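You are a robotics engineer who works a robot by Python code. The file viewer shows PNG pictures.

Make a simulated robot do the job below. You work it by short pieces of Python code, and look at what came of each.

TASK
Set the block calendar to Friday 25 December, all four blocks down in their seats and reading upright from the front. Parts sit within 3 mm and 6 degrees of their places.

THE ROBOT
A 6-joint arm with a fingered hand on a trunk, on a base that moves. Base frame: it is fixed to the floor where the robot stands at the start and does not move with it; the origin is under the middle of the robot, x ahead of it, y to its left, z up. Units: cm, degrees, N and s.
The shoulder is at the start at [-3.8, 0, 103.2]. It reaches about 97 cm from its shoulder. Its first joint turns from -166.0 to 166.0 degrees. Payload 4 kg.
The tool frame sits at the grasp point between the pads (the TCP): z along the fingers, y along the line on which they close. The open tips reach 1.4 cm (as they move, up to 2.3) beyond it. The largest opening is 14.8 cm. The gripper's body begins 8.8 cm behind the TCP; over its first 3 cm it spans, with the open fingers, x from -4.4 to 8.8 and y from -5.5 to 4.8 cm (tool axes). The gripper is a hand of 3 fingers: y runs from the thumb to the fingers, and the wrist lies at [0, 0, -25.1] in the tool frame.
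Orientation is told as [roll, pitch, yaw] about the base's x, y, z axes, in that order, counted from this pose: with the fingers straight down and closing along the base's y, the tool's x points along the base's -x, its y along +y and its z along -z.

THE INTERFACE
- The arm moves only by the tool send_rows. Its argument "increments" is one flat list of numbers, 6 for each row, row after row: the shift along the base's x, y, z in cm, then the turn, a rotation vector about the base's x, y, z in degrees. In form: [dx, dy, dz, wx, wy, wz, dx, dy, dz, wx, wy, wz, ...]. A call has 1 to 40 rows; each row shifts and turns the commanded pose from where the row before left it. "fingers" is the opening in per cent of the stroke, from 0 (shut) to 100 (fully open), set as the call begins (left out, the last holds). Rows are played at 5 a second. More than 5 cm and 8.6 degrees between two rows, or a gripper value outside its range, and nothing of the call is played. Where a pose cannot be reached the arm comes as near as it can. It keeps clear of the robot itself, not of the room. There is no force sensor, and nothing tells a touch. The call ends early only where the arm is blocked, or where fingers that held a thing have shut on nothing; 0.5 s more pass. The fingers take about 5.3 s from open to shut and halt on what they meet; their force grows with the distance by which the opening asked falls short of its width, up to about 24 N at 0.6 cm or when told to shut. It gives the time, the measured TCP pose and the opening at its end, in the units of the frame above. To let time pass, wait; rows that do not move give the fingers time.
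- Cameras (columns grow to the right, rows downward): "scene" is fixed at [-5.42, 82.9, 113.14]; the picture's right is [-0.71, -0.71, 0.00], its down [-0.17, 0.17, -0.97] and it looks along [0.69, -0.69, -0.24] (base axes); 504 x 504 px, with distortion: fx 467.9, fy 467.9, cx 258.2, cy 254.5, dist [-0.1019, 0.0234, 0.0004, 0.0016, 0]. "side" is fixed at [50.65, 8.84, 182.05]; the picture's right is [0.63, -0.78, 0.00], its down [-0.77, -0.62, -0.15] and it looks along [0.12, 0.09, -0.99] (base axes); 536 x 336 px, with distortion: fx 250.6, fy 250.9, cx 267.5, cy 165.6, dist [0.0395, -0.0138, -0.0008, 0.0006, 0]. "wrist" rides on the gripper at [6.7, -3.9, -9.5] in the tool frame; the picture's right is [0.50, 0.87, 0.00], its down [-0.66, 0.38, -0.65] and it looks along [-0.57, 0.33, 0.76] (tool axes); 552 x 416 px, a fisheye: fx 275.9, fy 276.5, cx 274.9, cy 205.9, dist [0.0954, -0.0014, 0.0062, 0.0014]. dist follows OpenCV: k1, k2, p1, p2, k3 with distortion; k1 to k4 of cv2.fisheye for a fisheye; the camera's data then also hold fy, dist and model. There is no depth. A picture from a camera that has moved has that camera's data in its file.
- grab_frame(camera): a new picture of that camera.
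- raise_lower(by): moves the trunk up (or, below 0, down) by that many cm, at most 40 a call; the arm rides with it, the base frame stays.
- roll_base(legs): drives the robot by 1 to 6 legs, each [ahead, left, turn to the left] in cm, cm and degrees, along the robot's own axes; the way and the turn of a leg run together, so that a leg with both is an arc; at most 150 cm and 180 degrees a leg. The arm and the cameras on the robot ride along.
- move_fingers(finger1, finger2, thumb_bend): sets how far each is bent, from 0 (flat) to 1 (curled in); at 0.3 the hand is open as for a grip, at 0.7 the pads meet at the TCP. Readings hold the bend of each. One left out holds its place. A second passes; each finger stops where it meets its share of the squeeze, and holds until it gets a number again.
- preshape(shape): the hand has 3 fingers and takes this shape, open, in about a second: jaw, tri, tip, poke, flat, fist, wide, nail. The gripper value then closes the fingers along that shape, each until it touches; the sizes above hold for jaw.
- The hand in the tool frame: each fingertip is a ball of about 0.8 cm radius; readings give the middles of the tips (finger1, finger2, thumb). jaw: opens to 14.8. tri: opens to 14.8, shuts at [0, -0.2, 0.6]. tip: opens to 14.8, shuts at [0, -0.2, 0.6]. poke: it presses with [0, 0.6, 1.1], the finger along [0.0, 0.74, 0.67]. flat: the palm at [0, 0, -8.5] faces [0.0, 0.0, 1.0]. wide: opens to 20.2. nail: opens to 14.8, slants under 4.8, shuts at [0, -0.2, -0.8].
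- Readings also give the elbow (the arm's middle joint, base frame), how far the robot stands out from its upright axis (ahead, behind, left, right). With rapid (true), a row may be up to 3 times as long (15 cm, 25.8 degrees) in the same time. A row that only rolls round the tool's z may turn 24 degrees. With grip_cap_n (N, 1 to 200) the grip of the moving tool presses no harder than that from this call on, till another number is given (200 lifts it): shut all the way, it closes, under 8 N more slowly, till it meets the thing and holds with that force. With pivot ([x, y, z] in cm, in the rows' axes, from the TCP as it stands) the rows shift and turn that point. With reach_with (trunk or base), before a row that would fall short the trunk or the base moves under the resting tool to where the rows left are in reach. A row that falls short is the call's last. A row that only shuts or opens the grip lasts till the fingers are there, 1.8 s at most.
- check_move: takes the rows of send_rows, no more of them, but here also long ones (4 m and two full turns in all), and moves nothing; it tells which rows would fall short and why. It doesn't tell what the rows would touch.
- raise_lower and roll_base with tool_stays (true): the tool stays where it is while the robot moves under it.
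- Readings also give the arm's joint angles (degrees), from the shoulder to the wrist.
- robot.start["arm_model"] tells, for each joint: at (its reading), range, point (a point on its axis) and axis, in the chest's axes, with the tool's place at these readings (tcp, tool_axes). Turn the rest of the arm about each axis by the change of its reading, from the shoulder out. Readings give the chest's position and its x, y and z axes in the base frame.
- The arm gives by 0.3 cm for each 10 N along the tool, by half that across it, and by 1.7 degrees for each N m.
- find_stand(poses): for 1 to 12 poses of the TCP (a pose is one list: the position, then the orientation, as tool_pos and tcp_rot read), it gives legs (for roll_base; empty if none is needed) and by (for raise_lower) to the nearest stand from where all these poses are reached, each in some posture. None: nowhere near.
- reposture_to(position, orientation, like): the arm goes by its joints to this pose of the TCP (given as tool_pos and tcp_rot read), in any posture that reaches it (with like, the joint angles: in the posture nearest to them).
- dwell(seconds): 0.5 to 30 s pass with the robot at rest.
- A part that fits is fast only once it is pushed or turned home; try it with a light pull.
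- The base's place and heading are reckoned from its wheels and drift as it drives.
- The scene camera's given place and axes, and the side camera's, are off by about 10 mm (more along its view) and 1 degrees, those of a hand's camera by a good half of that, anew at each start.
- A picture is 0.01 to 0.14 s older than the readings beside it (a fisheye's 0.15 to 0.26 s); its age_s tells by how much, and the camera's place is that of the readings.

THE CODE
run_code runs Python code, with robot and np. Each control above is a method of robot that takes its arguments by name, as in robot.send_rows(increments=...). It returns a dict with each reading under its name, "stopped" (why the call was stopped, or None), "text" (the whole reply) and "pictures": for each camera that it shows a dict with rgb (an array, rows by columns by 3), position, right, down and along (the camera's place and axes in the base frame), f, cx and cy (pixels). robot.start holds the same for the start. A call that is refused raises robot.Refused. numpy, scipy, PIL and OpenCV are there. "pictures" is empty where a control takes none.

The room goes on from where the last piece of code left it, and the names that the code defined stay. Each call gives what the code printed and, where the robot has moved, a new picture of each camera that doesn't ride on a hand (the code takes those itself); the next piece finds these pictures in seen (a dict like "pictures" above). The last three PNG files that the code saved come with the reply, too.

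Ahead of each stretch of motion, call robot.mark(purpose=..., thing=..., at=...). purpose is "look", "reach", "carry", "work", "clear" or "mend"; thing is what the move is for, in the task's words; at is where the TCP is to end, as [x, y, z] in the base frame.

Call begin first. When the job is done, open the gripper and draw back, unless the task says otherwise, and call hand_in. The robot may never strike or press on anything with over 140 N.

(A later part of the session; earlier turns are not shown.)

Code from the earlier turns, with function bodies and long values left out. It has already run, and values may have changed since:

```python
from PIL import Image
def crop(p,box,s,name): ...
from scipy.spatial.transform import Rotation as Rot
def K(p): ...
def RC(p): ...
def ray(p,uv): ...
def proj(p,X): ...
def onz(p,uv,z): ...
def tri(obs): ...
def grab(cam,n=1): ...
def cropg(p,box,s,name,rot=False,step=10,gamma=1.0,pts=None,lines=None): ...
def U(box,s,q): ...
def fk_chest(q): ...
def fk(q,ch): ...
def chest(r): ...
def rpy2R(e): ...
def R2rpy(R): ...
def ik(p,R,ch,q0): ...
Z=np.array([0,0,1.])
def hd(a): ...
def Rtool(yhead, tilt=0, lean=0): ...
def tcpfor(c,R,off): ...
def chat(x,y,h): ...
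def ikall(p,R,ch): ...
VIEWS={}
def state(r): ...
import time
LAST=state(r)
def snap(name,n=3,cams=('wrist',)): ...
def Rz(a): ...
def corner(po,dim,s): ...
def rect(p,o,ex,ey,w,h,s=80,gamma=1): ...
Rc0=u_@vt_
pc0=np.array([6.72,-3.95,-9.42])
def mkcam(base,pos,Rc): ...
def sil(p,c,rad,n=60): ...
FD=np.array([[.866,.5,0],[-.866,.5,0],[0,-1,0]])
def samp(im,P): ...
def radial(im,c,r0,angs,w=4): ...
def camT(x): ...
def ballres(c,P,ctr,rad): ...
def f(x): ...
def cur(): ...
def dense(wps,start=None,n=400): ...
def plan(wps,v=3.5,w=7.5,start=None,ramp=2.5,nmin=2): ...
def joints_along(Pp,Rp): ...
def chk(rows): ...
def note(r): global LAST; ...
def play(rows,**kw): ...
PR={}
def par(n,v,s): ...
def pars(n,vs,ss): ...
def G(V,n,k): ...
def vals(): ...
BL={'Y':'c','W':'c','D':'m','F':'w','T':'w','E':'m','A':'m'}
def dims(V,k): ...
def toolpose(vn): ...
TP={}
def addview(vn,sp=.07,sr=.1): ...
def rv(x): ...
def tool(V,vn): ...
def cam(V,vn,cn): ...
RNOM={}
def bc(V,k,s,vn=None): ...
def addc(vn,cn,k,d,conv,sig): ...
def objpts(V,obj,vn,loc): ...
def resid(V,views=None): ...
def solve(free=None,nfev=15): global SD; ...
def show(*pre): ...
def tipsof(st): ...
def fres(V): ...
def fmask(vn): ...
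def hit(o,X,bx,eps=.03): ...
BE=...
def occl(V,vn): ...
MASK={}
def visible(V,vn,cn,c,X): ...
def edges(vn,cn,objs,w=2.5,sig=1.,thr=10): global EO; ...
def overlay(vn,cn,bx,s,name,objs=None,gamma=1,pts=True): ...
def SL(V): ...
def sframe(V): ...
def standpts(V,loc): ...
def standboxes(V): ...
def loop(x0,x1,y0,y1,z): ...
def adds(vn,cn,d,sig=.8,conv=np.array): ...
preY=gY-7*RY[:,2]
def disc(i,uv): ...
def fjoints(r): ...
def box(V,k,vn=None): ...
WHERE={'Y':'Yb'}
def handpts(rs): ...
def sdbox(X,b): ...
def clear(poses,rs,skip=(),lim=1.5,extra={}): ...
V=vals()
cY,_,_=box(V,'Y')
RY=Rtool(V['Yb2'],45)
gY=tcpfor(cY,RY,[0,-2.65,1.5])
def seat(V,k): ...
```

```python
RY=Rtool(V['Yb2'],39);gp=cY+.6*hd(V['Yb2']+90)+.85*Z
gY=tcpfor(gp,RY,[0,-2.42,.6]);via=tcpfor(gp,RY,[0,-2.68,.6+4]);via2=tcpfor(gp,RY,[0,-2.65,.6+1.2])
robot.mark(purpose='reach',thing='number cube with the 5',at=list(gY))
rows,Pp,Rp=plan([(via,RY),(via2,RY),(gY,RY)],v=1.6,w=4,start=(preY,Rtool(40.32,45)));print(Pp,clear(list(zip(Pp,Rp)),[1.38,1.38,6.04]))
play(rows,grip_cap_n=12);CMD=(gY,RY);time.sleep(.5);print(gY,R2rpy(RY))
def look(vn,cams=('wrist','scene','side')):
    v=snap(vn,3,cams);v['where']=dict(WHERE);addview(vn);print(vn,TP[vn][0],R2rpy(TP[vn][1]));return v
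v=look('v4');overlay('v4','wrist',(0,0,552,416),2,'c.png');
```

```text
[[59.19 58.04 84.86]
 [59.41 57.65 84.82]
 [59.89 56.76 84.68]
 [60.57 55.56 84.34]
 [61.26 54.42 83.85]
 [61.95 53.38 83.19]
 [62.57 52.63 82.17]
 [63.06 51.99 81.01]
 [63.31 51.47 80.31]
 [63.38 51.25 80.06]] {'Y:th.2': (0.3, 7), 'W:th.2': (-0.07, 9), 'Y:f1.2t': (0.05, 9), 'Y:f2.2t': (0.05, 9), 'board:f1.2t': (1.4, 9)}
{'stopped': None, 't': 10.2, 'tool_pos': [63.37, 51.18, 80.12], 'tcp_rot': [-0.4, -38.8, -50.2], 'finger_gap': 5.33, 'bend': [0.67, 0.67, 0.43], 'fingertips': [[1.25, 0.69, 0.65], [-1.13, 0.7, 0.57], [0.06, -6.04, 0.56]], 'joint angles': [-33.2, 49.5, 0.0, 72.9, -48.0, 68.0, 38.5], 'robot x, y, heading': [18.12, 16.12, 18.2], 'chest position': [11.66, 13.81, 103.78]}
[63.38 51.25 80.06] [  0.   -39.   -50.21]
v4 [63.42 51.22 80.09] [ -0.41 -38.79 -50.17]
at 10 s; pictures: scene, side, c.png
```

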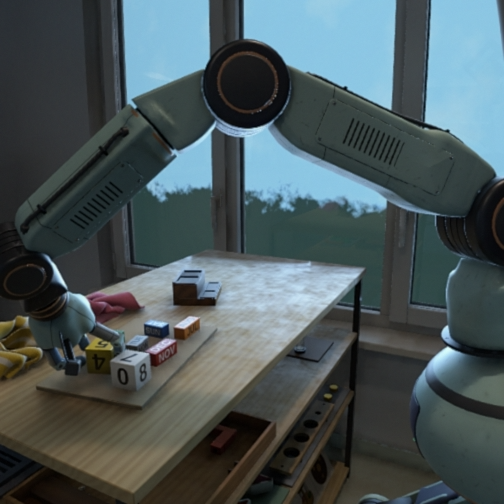

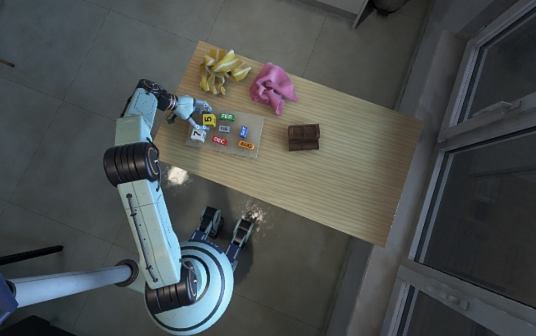

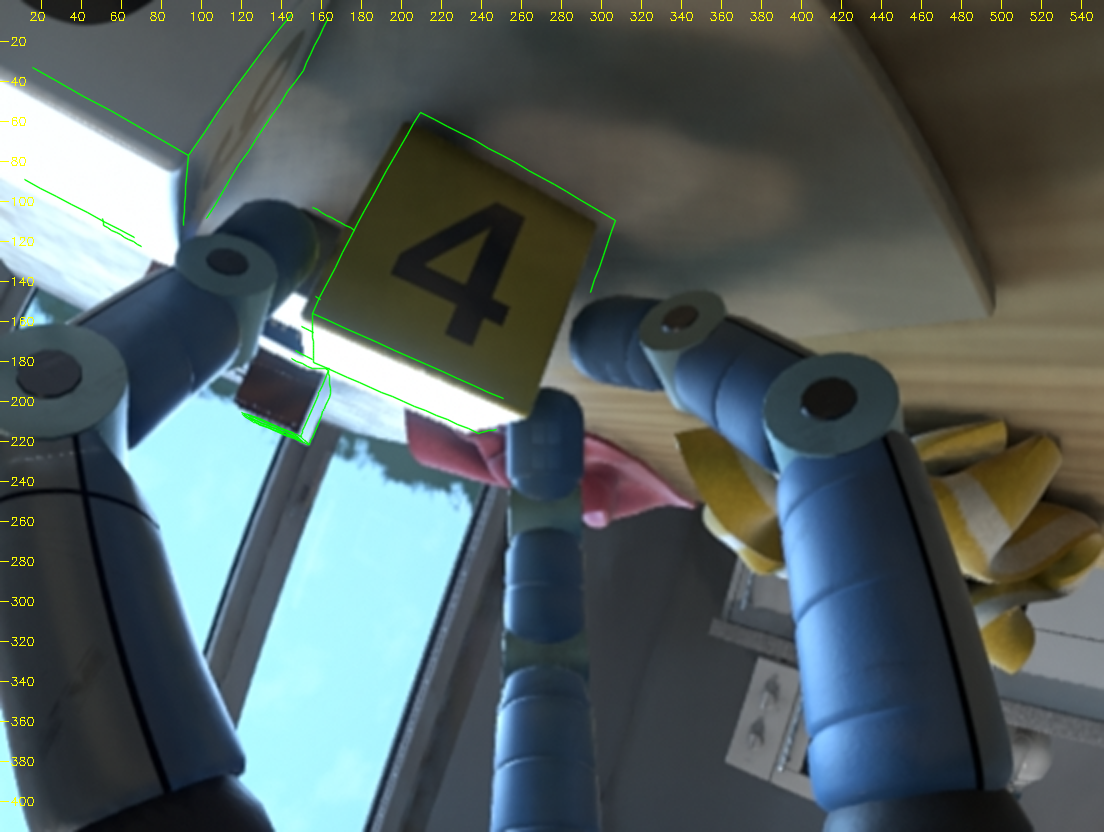

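```python
w_a=VIEWS['v4']['wrist'];print(w_a['age_s'])
note(robot.dwell(seconds=.5))
v=look('v4');w_b=v['wrist'];print(w_b['age_s'])
d=np.abs(w_a['rgb'].astype(int)-w_b['rgb']).astype(np.uint8);Image.fromarray(np.clip(d.astype(int)*4,0,255).astype(np.uint8)).save('a.png')
overlay('v4','wrist',(0,0,320,240),4,'c.png',gamma=.7);
```

```text
0.213
{'stopped': None, 't': 10.7, 'tool_pos': [63.37, 51.19, 80.13], 'tcp_rot': [-0.4, -38.8, -50.2], 'finger_gap': 5.33, 'bend': [0.67, 0.67, 0.43], 'fingertips': [[1.25, 0.69, 0.65], [-1.13, 0.7, 0.57], [0.06, -6.04, 0.56]], 'joint angles': [-33.2, 49.5, 0.0, 72.9, -48.0, 68.0, 38.5], 'robot x, y, heading': [18.12, 16.12, 18.2], 'chest position': [11.65, 13.81, 103.78]}
v4 [63.42 51.23 80.1 ] [ -0.4  -38.79 -50.18]
0.221
at 11 s; pictures: scene, side, a.png, c.png
```

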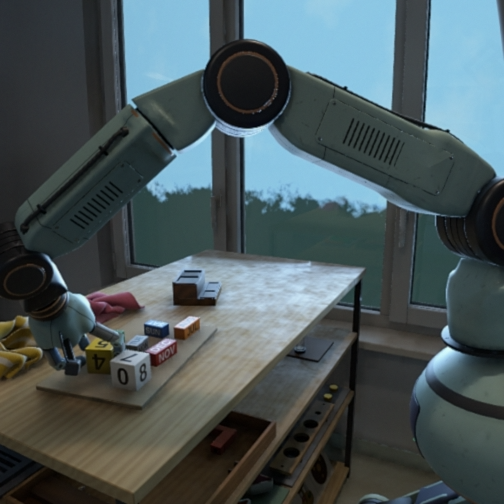

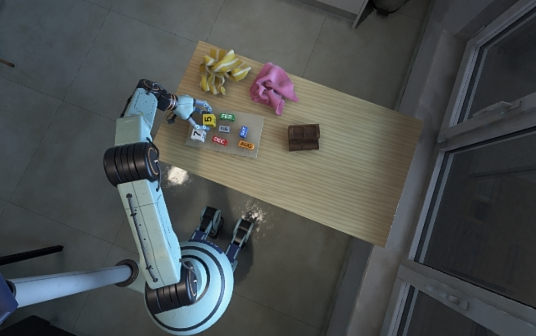

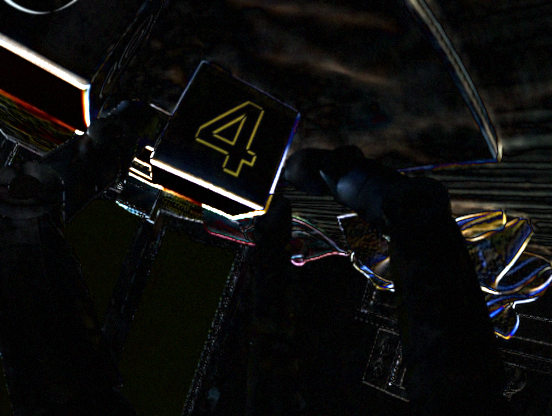

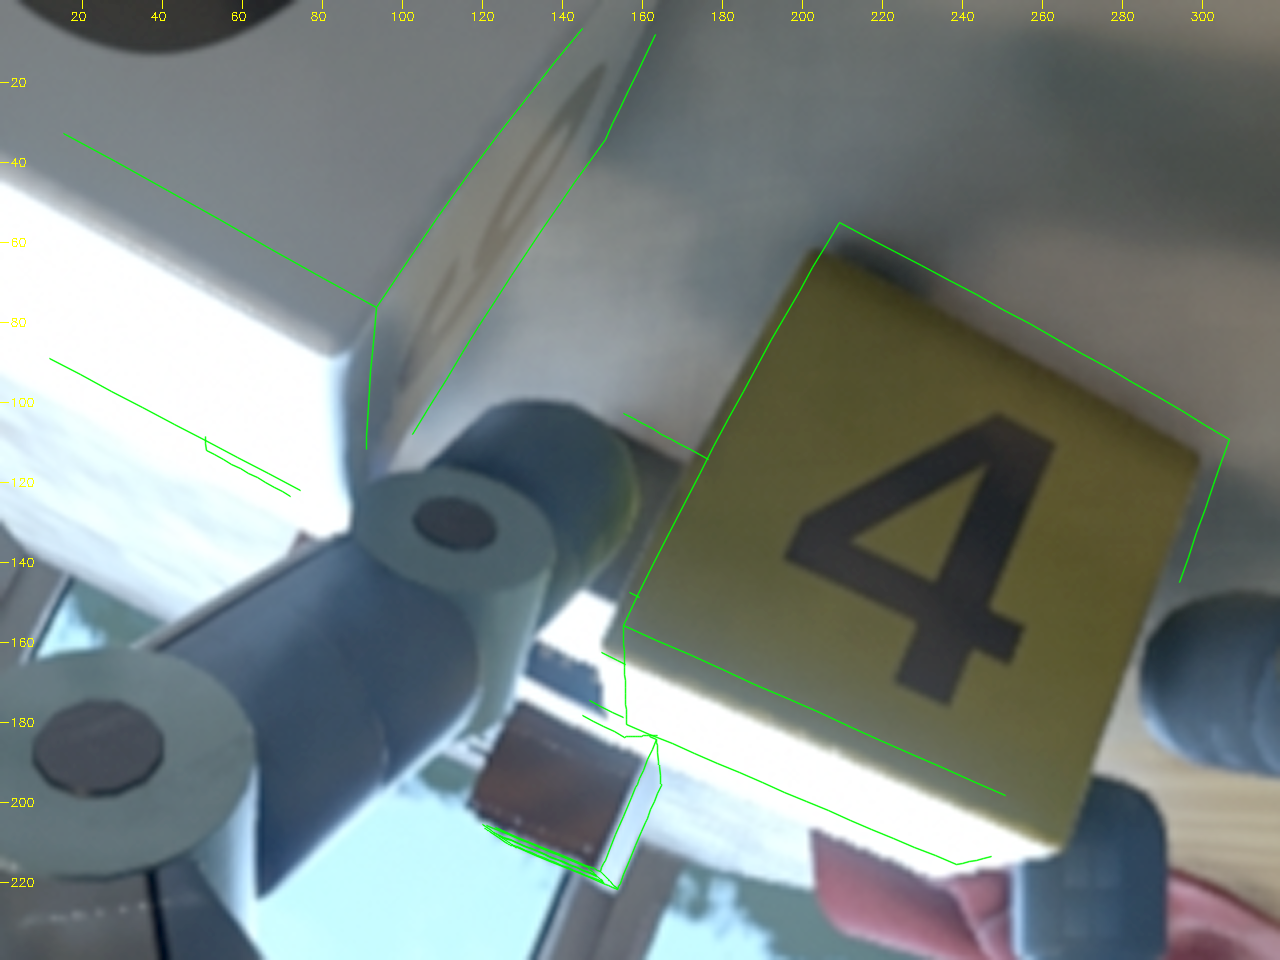

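```python
LAG={}
for a_,b_ in(('start','v1'),('v1','v2'),('v2','v3')):
    dp=TP[b_][0]-TP[a_][0];n_=np.linalg.norm(dp);LAG[b_]=np.r_[dp,np.degrees(Rot.from_matrix(TP[b_][1]@TP[a_][1].T).as_rotvec())]/n_
    par('lag_'+b_,.15,.25)
    for i in range(6): PR[f'n_{b_}{i}'][2]*=1.6
def tool(V,vn):
    n=G(V,'n_'+vn,6);p,R=TP[vn]
    if vn in LAG: n=n-V['lag_'+vn]*LAG[vn]
    return p+n[:3],rv(n[3:])@R
c4=lambda q:U((0,0),4,q)
addc('v4','wrist','Y',{(-1,1,-1):(812,248),(1,1,-1):(1202,457),(-1,1,1):(602,650),(1,1,1):(1062,852)},c4,.8)
addc('v4','wrist','W',{(1,1,1):(346,362)},c4,1.5)
adds('v4','wrist',{(0,7,0):(645,756),(0,7,4):(585,866),(0,4,4):(467,808)},1,c4)
solve(nfev=30);edges('v4','wrist',['Y','W'],2.5);solve(nfev=30)
show('wc','rb','tdr','tdz','zb','zt','a','s','Lm','Lw','Yb','W','D','S','n_v1','n_v2','n_v3','n_v4','lag_v1','lag_v2','lag_v3')
V=vals();p,R=tool(V,'v4');cY,Rb,_=box(V,'Y');print(R.T@(cY-p),(p+tipsof(LAST)@R.T-cY)@Rb)
overlay('v4','wrist',(0,0,320,240),4,'c.png',gamma=.7);
```

```text
rms 0.434 1367
rms 0.431 1462
wc [-0.59  0.38  0.65  0.5  -0.71  0.3 ] +- [0.06 0.05 0.12 0.1  0.12 0.06]
rb [0.91] +- [0.03]
tdr [0.02] +- [0.07]
tdz [-0.02] +- [0.1]
zb [76.8] +- [0.1]
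zt [76.03] +- [0.12]
a [4.34] +- [0.02]
s [2.29] +- [0.02]
Lm [6.08] +- [0.04]
Lw [4.35] +- [0.05]
Yb [62.08 48.81 40.12] +- [0.09 0.08 0.5 ]
W [54.61 48.18 25.31] +- [0.1  0.08 0.22]
D [ 58.32  39.93 -70.36] +- [0.1  0.09 0.58]
S [ 77.59   9.82 -48.09] +- [0.13 0.14 0.3 ]
n_v1 [ 0.02 -0.    0.02  0.02  0.08  0.02] +- [0.09 0.11 0.09 0.13 0.14 0.11]
n_v2 [ 0.1  -0.    0.01  0.    0.06 -0.06] +- [0.07 0.09 0.07 0.12 0.13 0.13]
n_v3 [-0.04 -0.04  0.05 -0.05  0.04 -0.06] +- [0.06 0.09 0.07 0.12 0.12 0.13]
n_v4 [-0.03  0.02 -0.03  0.   -0.03  0.01] +- [0.05 0.06 0.06 0.09 0.08 0.1 ]
lag_v1 [0.06] +- [0.15]
lag_v2 [0.06] +- [0.1]
lag_v3 [0.28] +- [0.1]
[-0.12 -2.56  1.53] [[ 3.28  1.58 -0.18]
 [ 3.23 -0.23  1.38]
 [-3.47  0.74  0.7 ]]
at 11 s; pictures: c.png
```

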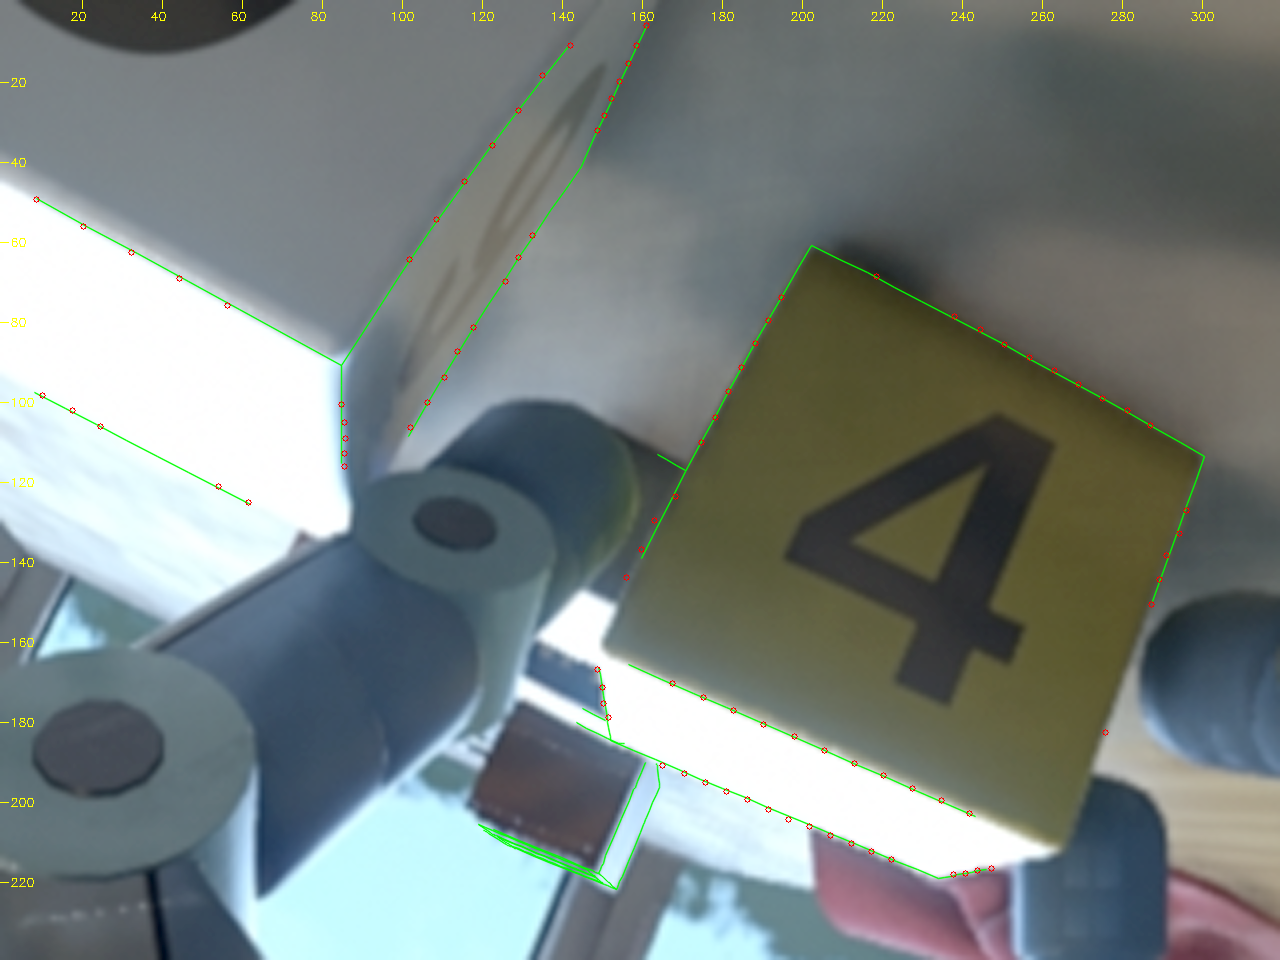

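```python
note(robot.move_fingers(finger1=.692,finger2=.692,thumb_bend=.56))
v=look('v5',('wrist','scene'));overlay('v5','wrist',(0,0,552,416),2,'c.png',gamma=.7);
```

```text
{'stopped': None, 't': 11.8, 'tool_pos': [63.37, 51.2, 80.16], 'tcp_rot': [-0.4, -38.8, -50.2], 'finger_gap': 4.06, 'bend': [0.68, 0.68, 0.49], 'fingertips': [[0.94, 0.69, 0.67], [-0.96, 0.71, 0.67], [0.0, -4.89, 0.57]], 'joint angles': [-33.3, 49.5, 0.0, 72.9, -48.0, 68.0, 38.5], 'robot x, y, heading': [18.12, 16.12, 18.2], 'chest position': [11.65, 13.81, 103.78]}
v5 [63.42 51.24 80.12] [ -0.39 -38.79 -50.18]
at 12 s; pictures: scene, side, c.png
```

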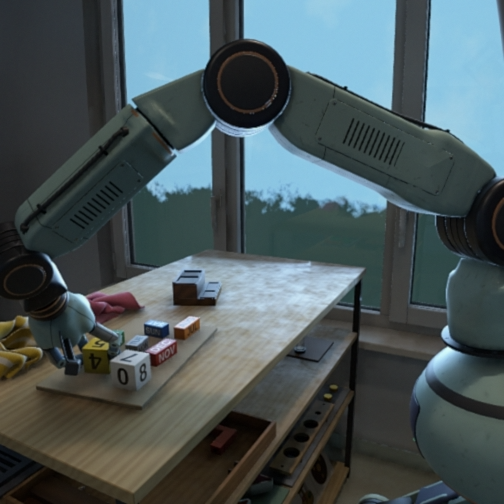

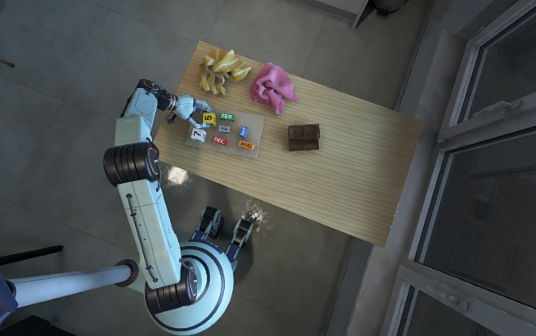

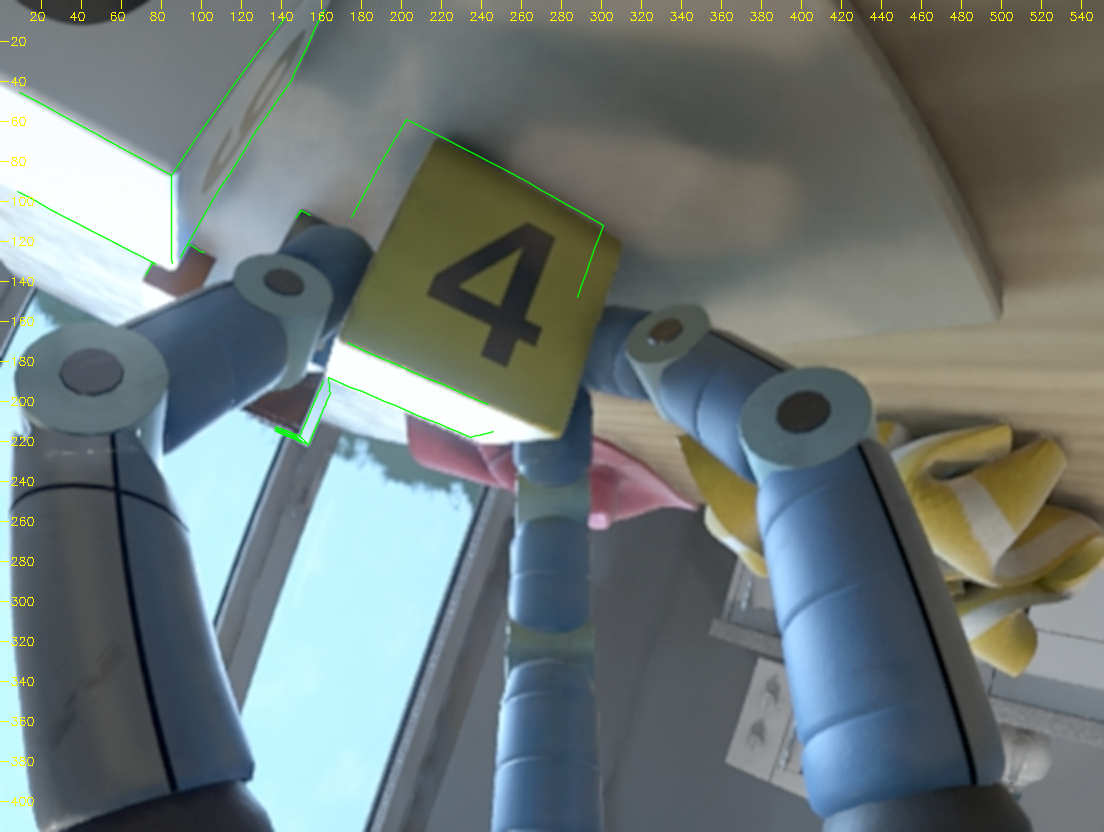

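```python
def tipsof(st):
    t=np.array(st['fingertips']);r_=(t*FD).sum(1);return FD*r_[:,None]+np.outer(t[:,2],Z)
def hold(k,name,vn,shift=(0,0,0)):
    V=vals();p,R=tool(V,vn);c,Rb,_=box(V,k,vn)
    RNOM[name]=R.T@Rb;pars(name,np.r_[R.T@(c-p)+shift,0,0,0],[.5]*3+[5]*3);WHERE[k]=name;VIEWS[vn]['where']=dict(WHERE)
def fitview(vn,objs,free,ws=(5,2.5),cams=('wrist',)):
    for w in ws:
        for cn in cams: edges(vn,cn,objs,w if cn=='wrist' else 1.5)
        solve(lambda n:n[:-1] in free,nfev=20)
hold('Y','h_Y','v5',(0,.55,0))
addc('v5','wrist','Y',{(-1,1,-1):(435,137),(1,1,-1):(623,243),(-1,1,1):(337,335),(1,1,1):(563,438)},lambda q:U((0,0),2,q),1.5)
solve(lambda n:n[:-1]=='h_Y');fitview('v5',['Y','W'],['h_Y','n_v5'],(2.5,2));show('h_Y','n_v5')
def placepose(V,hn,c,Rb):
    x=G(V,hn,6);R=Rb@(rv(x[3:])@RNOM[hn]).T;return c-R@x[:3],R
TIP=rv([90,0,0])
V=vals();RS=sframe(V)[1]
pY,RYp=placepose(V,'h_Y',seat(V,'Y'),RS@TIP);print(pY,R2rpy(RYp))
def mixR(Ra,Rb,u):
    e=np.degrees(np.unwrap(np.radians([R2rpy(Ra),R2rpy(Rb)]),axis=0));return rpy2R(e[0]+(e[1]-e[0])*u)
hov=pY+2.6*Z
wps=[(gY+4*Z,RY),((gY+hov)/2*[1,1,0]+91*Z,mixR(RY,RYp,.5)),(hov+1.5*Z+[-.3,.5,0],mixR(RY,RYp,.98)),(hov,RYp)]
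rows,Pp,Rp=plan(wps,start=CMD);print(np.c_[Pp,joints_along(Pp,Rp)]);print(chk(rows))
def heldclear(k,poses,lim=2):
    V=vals();x=G(V,WHERE[k],6);Rb=rv(x[3:])@RNOM[WHERE[k]];L=np.vstack([a+np.outer(np.linspace(0,1,9),b-a) for a,b in BE])*dims(V,k)/2@Rb.T+x[:3]
    obj={j:[box(V,j)] for j in BL if j!=k and box(V,j) is not None};obj['stand']=standboxes(V);out={}
    for j,bs in obj.items():
        d=[min(sdbox(p+L@R.T,b).min() for b in bs) for p,R in poses]
        if min(d)<lim: out[j]=(round(float(min(d)),2),int(np.argmin(d)))
    return out
print(clear(list(zip(Pp,Rp)),[1.15,1.15,4.9],skip='Y'),heldclear('Y',list(zip(Pp,Rp))))
```

```text
rms 0.433 1364
rms 0.426 1437
rms 0.427 1447
h_Y [-0.14 -1.99  1.57  1.76 -0.35  1.29] +- [0.02 0.04 0.03 0.93 0.24 0.75]
n_v5 [-0.06  0.02 -0.   -0.03 -0.04 -0.01] +- [0.02 0.05 0.02 0.09 0.09 0.09]
[84.89 10.39 84.34] [   2.52   51.53 -136.38]
[[ 63.38  51.25  80.06 -33.28  49.44   0.    73.24 -48.5   67.67  38.88   0.  ]
 [ 63.38  51.25  81.13 -33.38  48.37   0.    73.41 -48.2   68.33  38.22   0.  ]
 [ 63.38  51.25  83.55 -33.61  46.08   0.    73.58 -47.53  69.9   36.67   0.  ]
 [ 64.18  49.74  86.18 -31.24  42.57   0.    73.61 -43.16  70.42  33.65   0.  ]
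 [ 65.42  47.37  87.49 -27.07  39.85   0.    73.58 -37.01  69.48  30.76   0.  ]
 [ 66.67  45.    88.41 -22.66  37.7    0.    73.5  -30.87  68.37  28.09   0.  ]
 [ 67.91  42.64  89.14 -18.07  35.94   0.    73.46 -24.67  67.19  25.5    0.  ]
 [ 69.16  40.28  89.74 -13.35  34.51   0.    73.47 -18.4   65.95  22.93   0.  ]
 [ 70.4   37.91  90.23  -8.56  33.38   0.    73.6  -12.03  64.64  20.36   0.  ]
 [ 71.65  35.55  90.62  -3.74  32.54   0.    73.86  -5.56  63.25  17.75   0.  ]
 [ 72.89  33.19  90.89   1.05  31.97   0.    74.3    1.04  61.73  15.06   0.  ]
 [ 74.13  30.82  91.     5.76  31.7    0.    74.96   7.79  60.03  12.22   0.  ]
 [ 75.39  28.41  90.97  10.37  31.73   0.    75.8   14.76  58.2    9.11   0.  ]
 [ 76.67  25.95  90.88  14.82  32.02   0.    76.73  21.98  56.38   5.69   0.  ]
 [ 77.96  23.47  90.73  19.06  32.55   0.    77.73  29.49  54.62   1.93   0.  ]
 [ 79.25  20.99  90.54  23.01  33.33   0.    78.8   37.33  52.92  -2.2    0.  ]
 [ 80.54  18.52  90.29  26.62  34.34   0.    79.93  45.57  51.33  -6.76   0.  ]
 [ 81.8   16.09  89.96  29.85  35.57   0.    81.11  54.29  49.89 -11.83   0.  ]
 [ 83.04  13.74  89.52  32.63  37.03   0.    82.38  63.62  48.65 -17.54   0.  ]
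 [ 84.2   11.57  88.86  34.85  38.75   0.    83.86  73.81  47.65 -24.17   0.  ]
 [ 84.78  10.55  87.73  35.68  40.34   0.    85.17  81.18  46.98 -29.62   0.  ]
 [ 84.89  10.39  86.94  35.73  41.19   0.    85.53  83.41  46.75 -31.61   0.  ]]
every row is in reach
fingertips at the last pose, as now bent (base frame): [[86.1, 10.5, 87.3], [85.3, 9.7, 85.9], [82.0, 14.2, 86.5]]
{'W:th.1': (0.45, 0), 'board:f1.2t': (1.29, 0)} {}
at 12 s; pictures: scene, side
```

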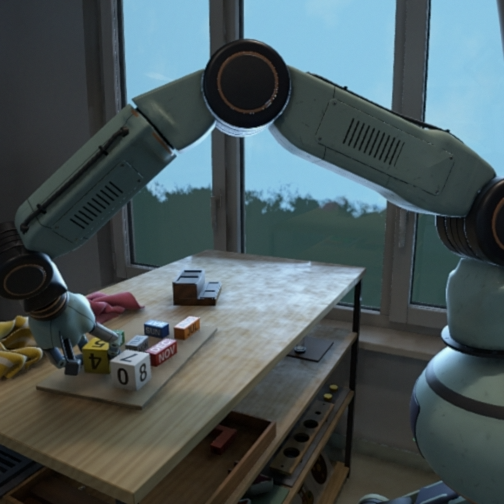

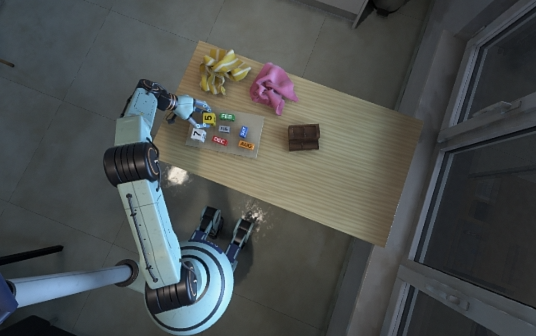

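```python
def preview(p,R,st=None):
    w=dict(VIEWS['v4']['wrist']);w['rgb']=np.zeros((416,552,3),np.uint8)
    VIEWS['tmp']={'wrist':w,'st':st or LAST,'where':dict(WHERE)};TP['tmp']=(p,R);pars('n_tmp',np.zeros(6),[.01]*6);MASK.pop('tmp',0)
    w['rgb'][fmask('tmp')>0]=(40,60,140)
    c=overlay('tmp','wrist',(0,0,552,416),1,None)
    for i in range(6): PR.pop(f'n_tmp{i}')
    return c
ims=[preview(Pp[i],Rp[i]) for i in(12,15,18,21)]
Image.fromarray(np.vstack([np.hstack(ims[:2]),np.hstack(ims[2:])])).save('a.png')
```

```text
at 12 s; pictures: a.png
```

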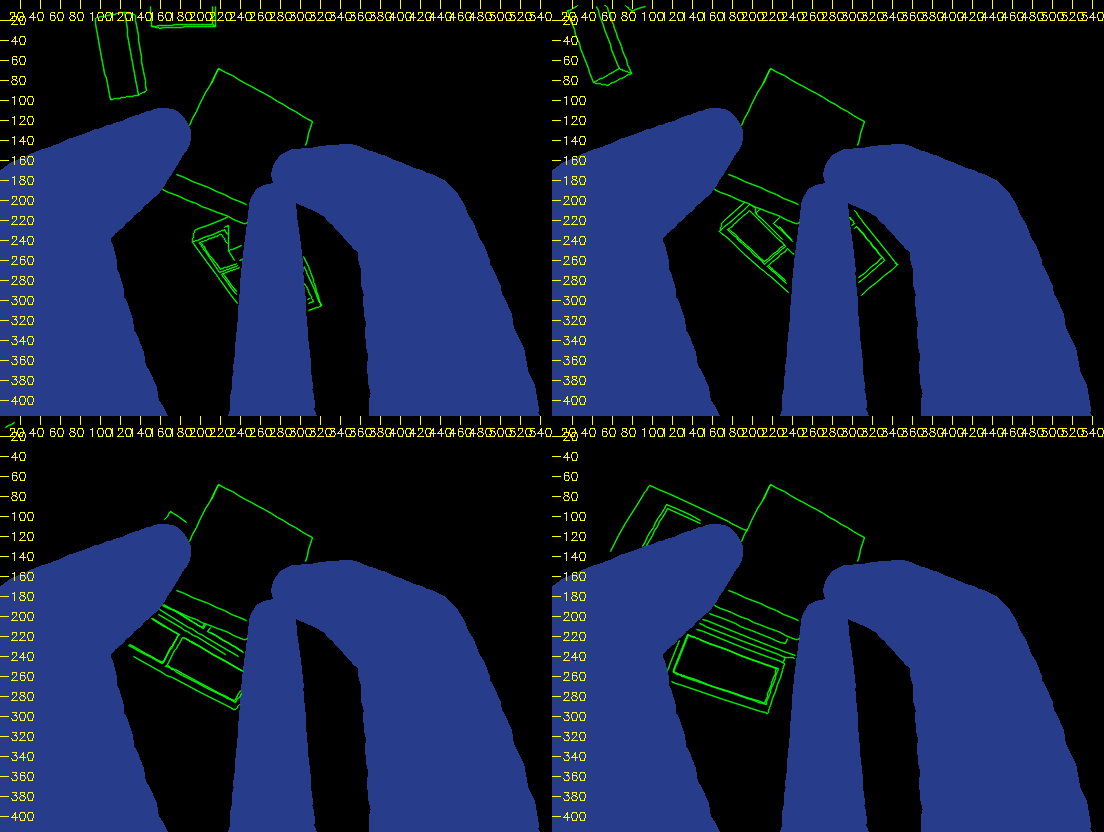

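```python
def go(wps,settle=2,kw={},**k):
    global CMD
    rows,Pp,Rp=plan(wps,start=CMD,**k)
    r=play(np.vstack([rows,np.zeros((settle,6))]),**kw);CMD=(np.array(wps[-1][0]),wps[-1][1]);print('aim',CMD[0],R2rpy(CMD[1]));return r
robot.mark(purpose='carry',thing='number cube with the 5',at=list(pY))
go(wps)
v=look('v6');overlay('v6','wrist',(0,0,400,330),3,'c.png',gamma=.6);cropg(v['wrist'],(0,0,400,330),3,'b.png',gamma=.6,step=20);overlay('v6','scene',(150,220,250,315),10,'a.png',gamma=.7);
```

```text
{'stopped': None, 't': 16.6, 'tool_pos': [84.8, 10.5, 86.98], 'tcp_rot': [2.6, 51.5, -136.3], 'finger_gap': 4.06, 'bend': [0.68, 0.68, 0.49], 'fingertips': [[0.94, 0.69, 0.67], [-0.96, 0.71, 0.67], [0.0, -4.89, 0.57]], 'joint angles': [35.6, 41.0, 0.0, 85.9, 83.8, 46.7, -32.1], 'robot x, y, heading': [18.12, 16.12, 18.2], 'chest position': [11.65, 13.82, 103.78]}
aim [84.89 10.39 86.94] [   2.52   51.53 -136.38]
v6 [84.89 10.47 87.03] [   2.69   51.57 -136.2 ]
at 17 s; pictures: scene, side, c.png, b.png, a.png
```

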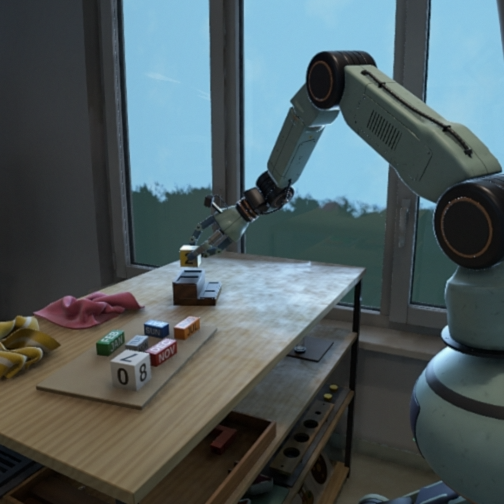

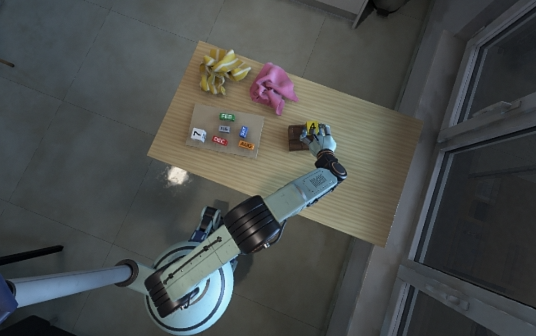

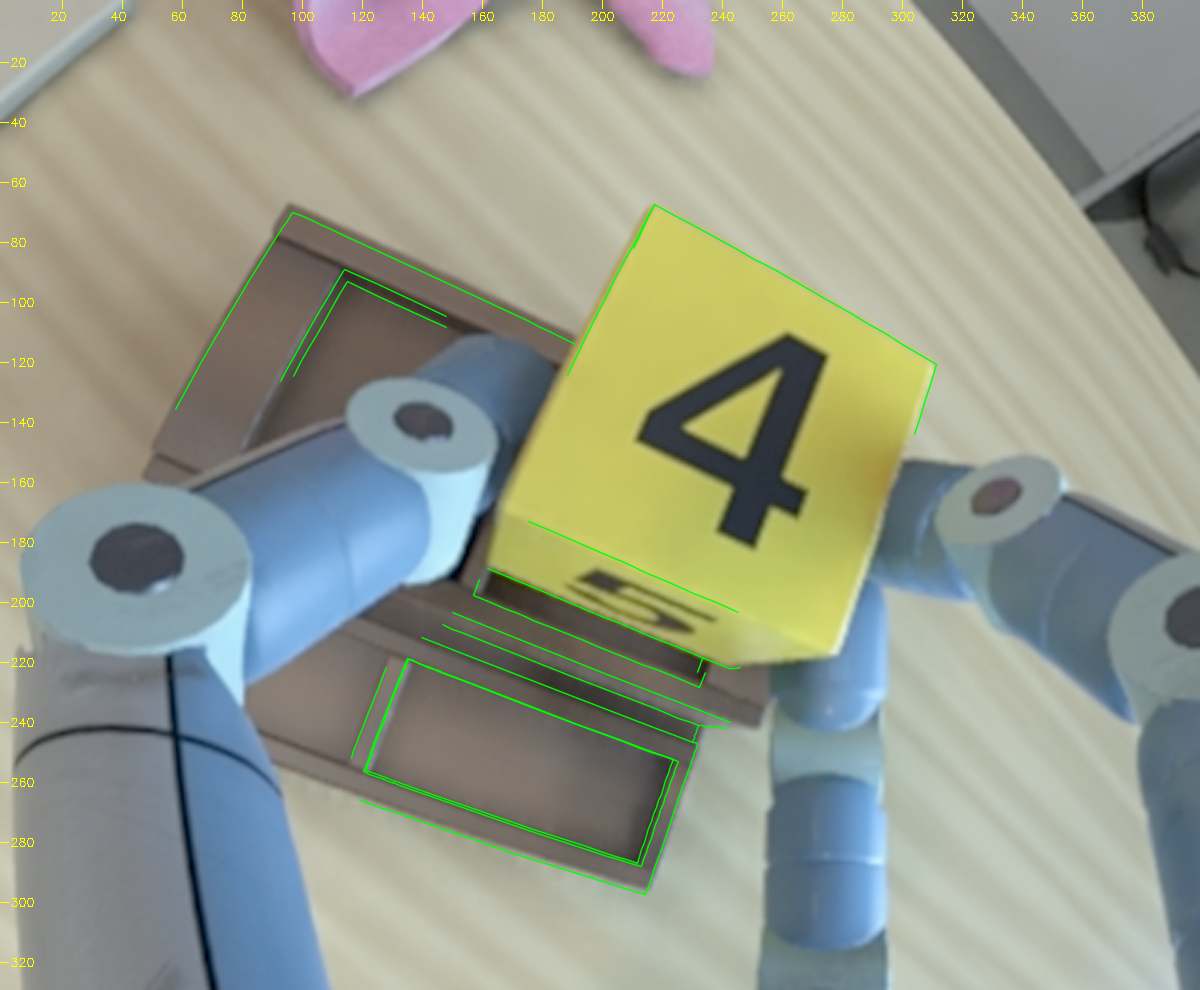

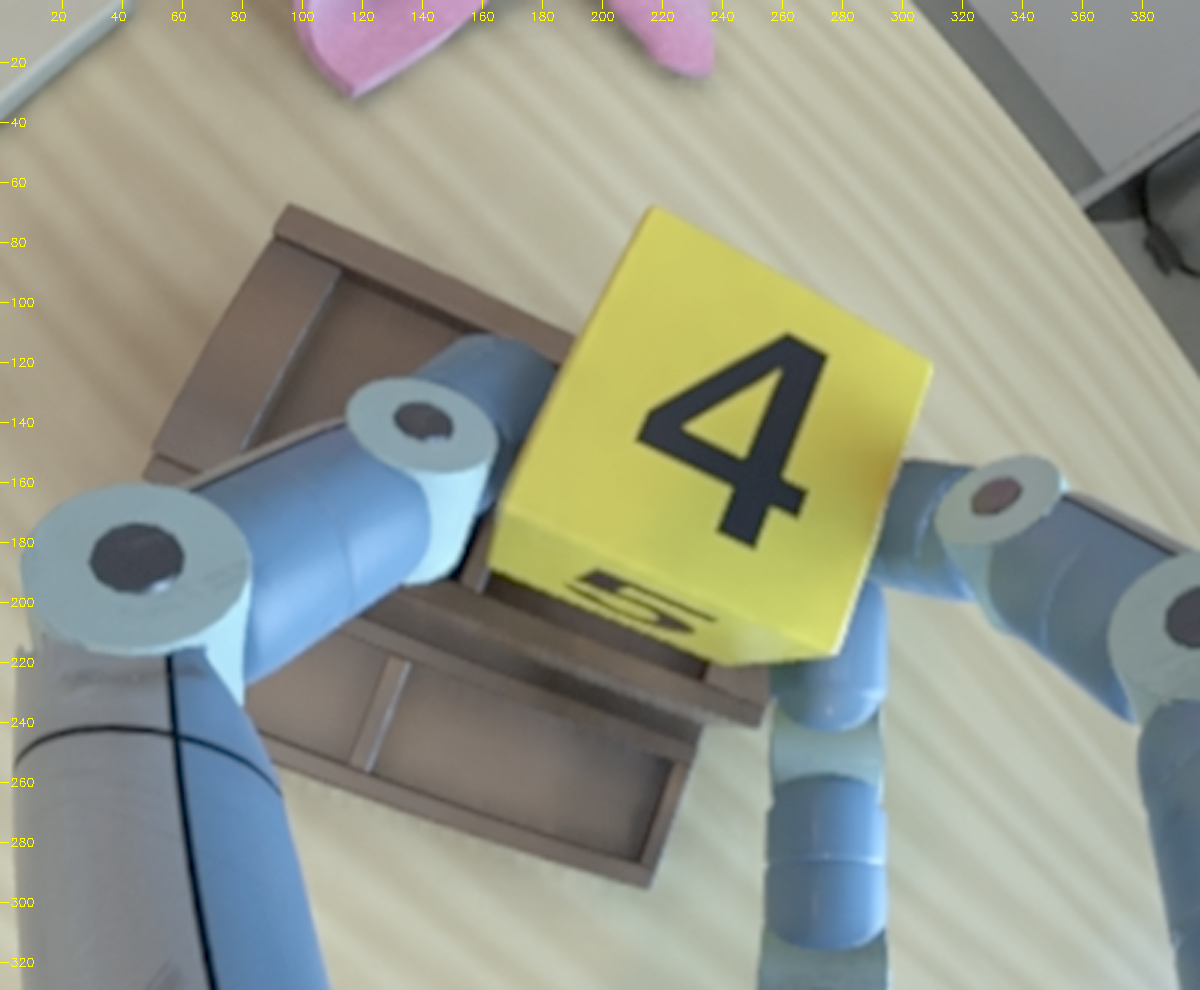

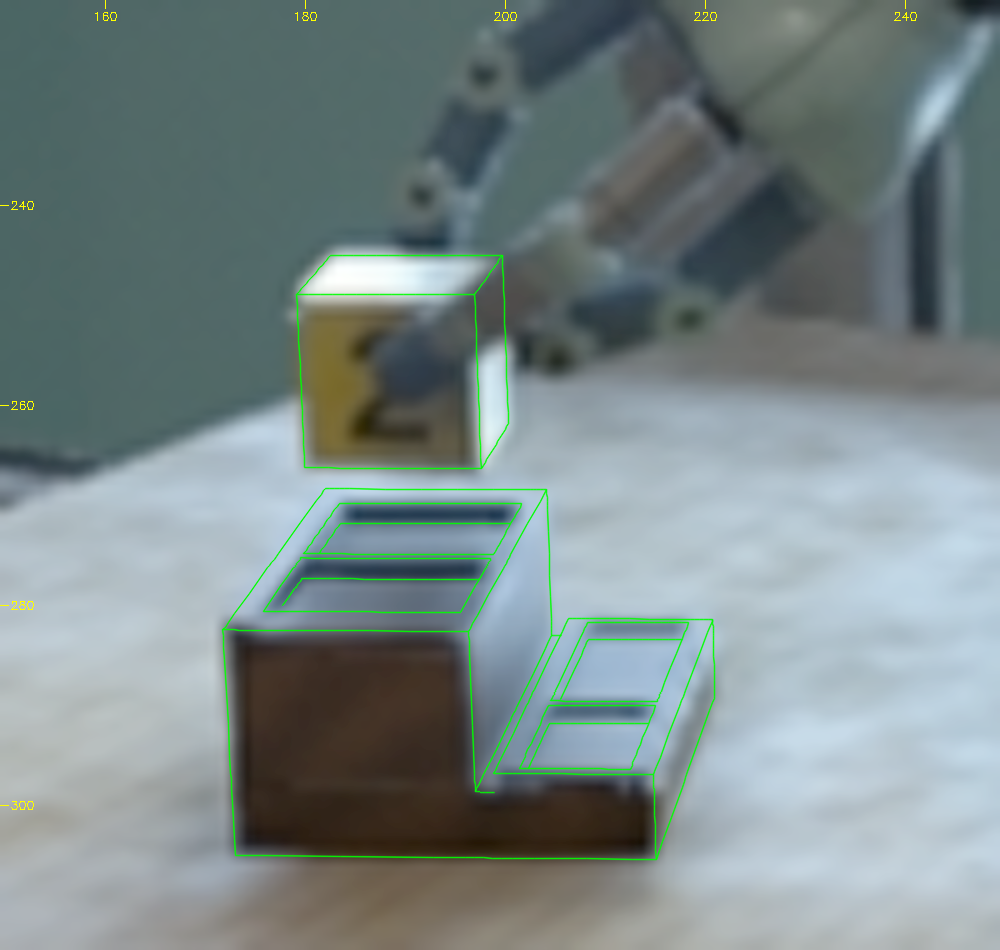

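```python
def enh(p,lo,hi,g=.8): return (255*np.clip((p['rgb'].astype(float)-lo)/(hi-lo),0,1)**g).astype(np.uint8)
v=VIEWS['v6'];v['wrist']['rgb']=grab('wrist',10)['rgb'];e6=enh(v['wrist'],5,130)
cropg(e6,(105,180,265,305),8,'a.png');cropg(e6,(40,60,200,170),8,'b.png');cropg(v['wrist'],(150,60,320,230),6,'c.png');
```

```text
at 17 s; pictures: a.png, b.png, c.png
```

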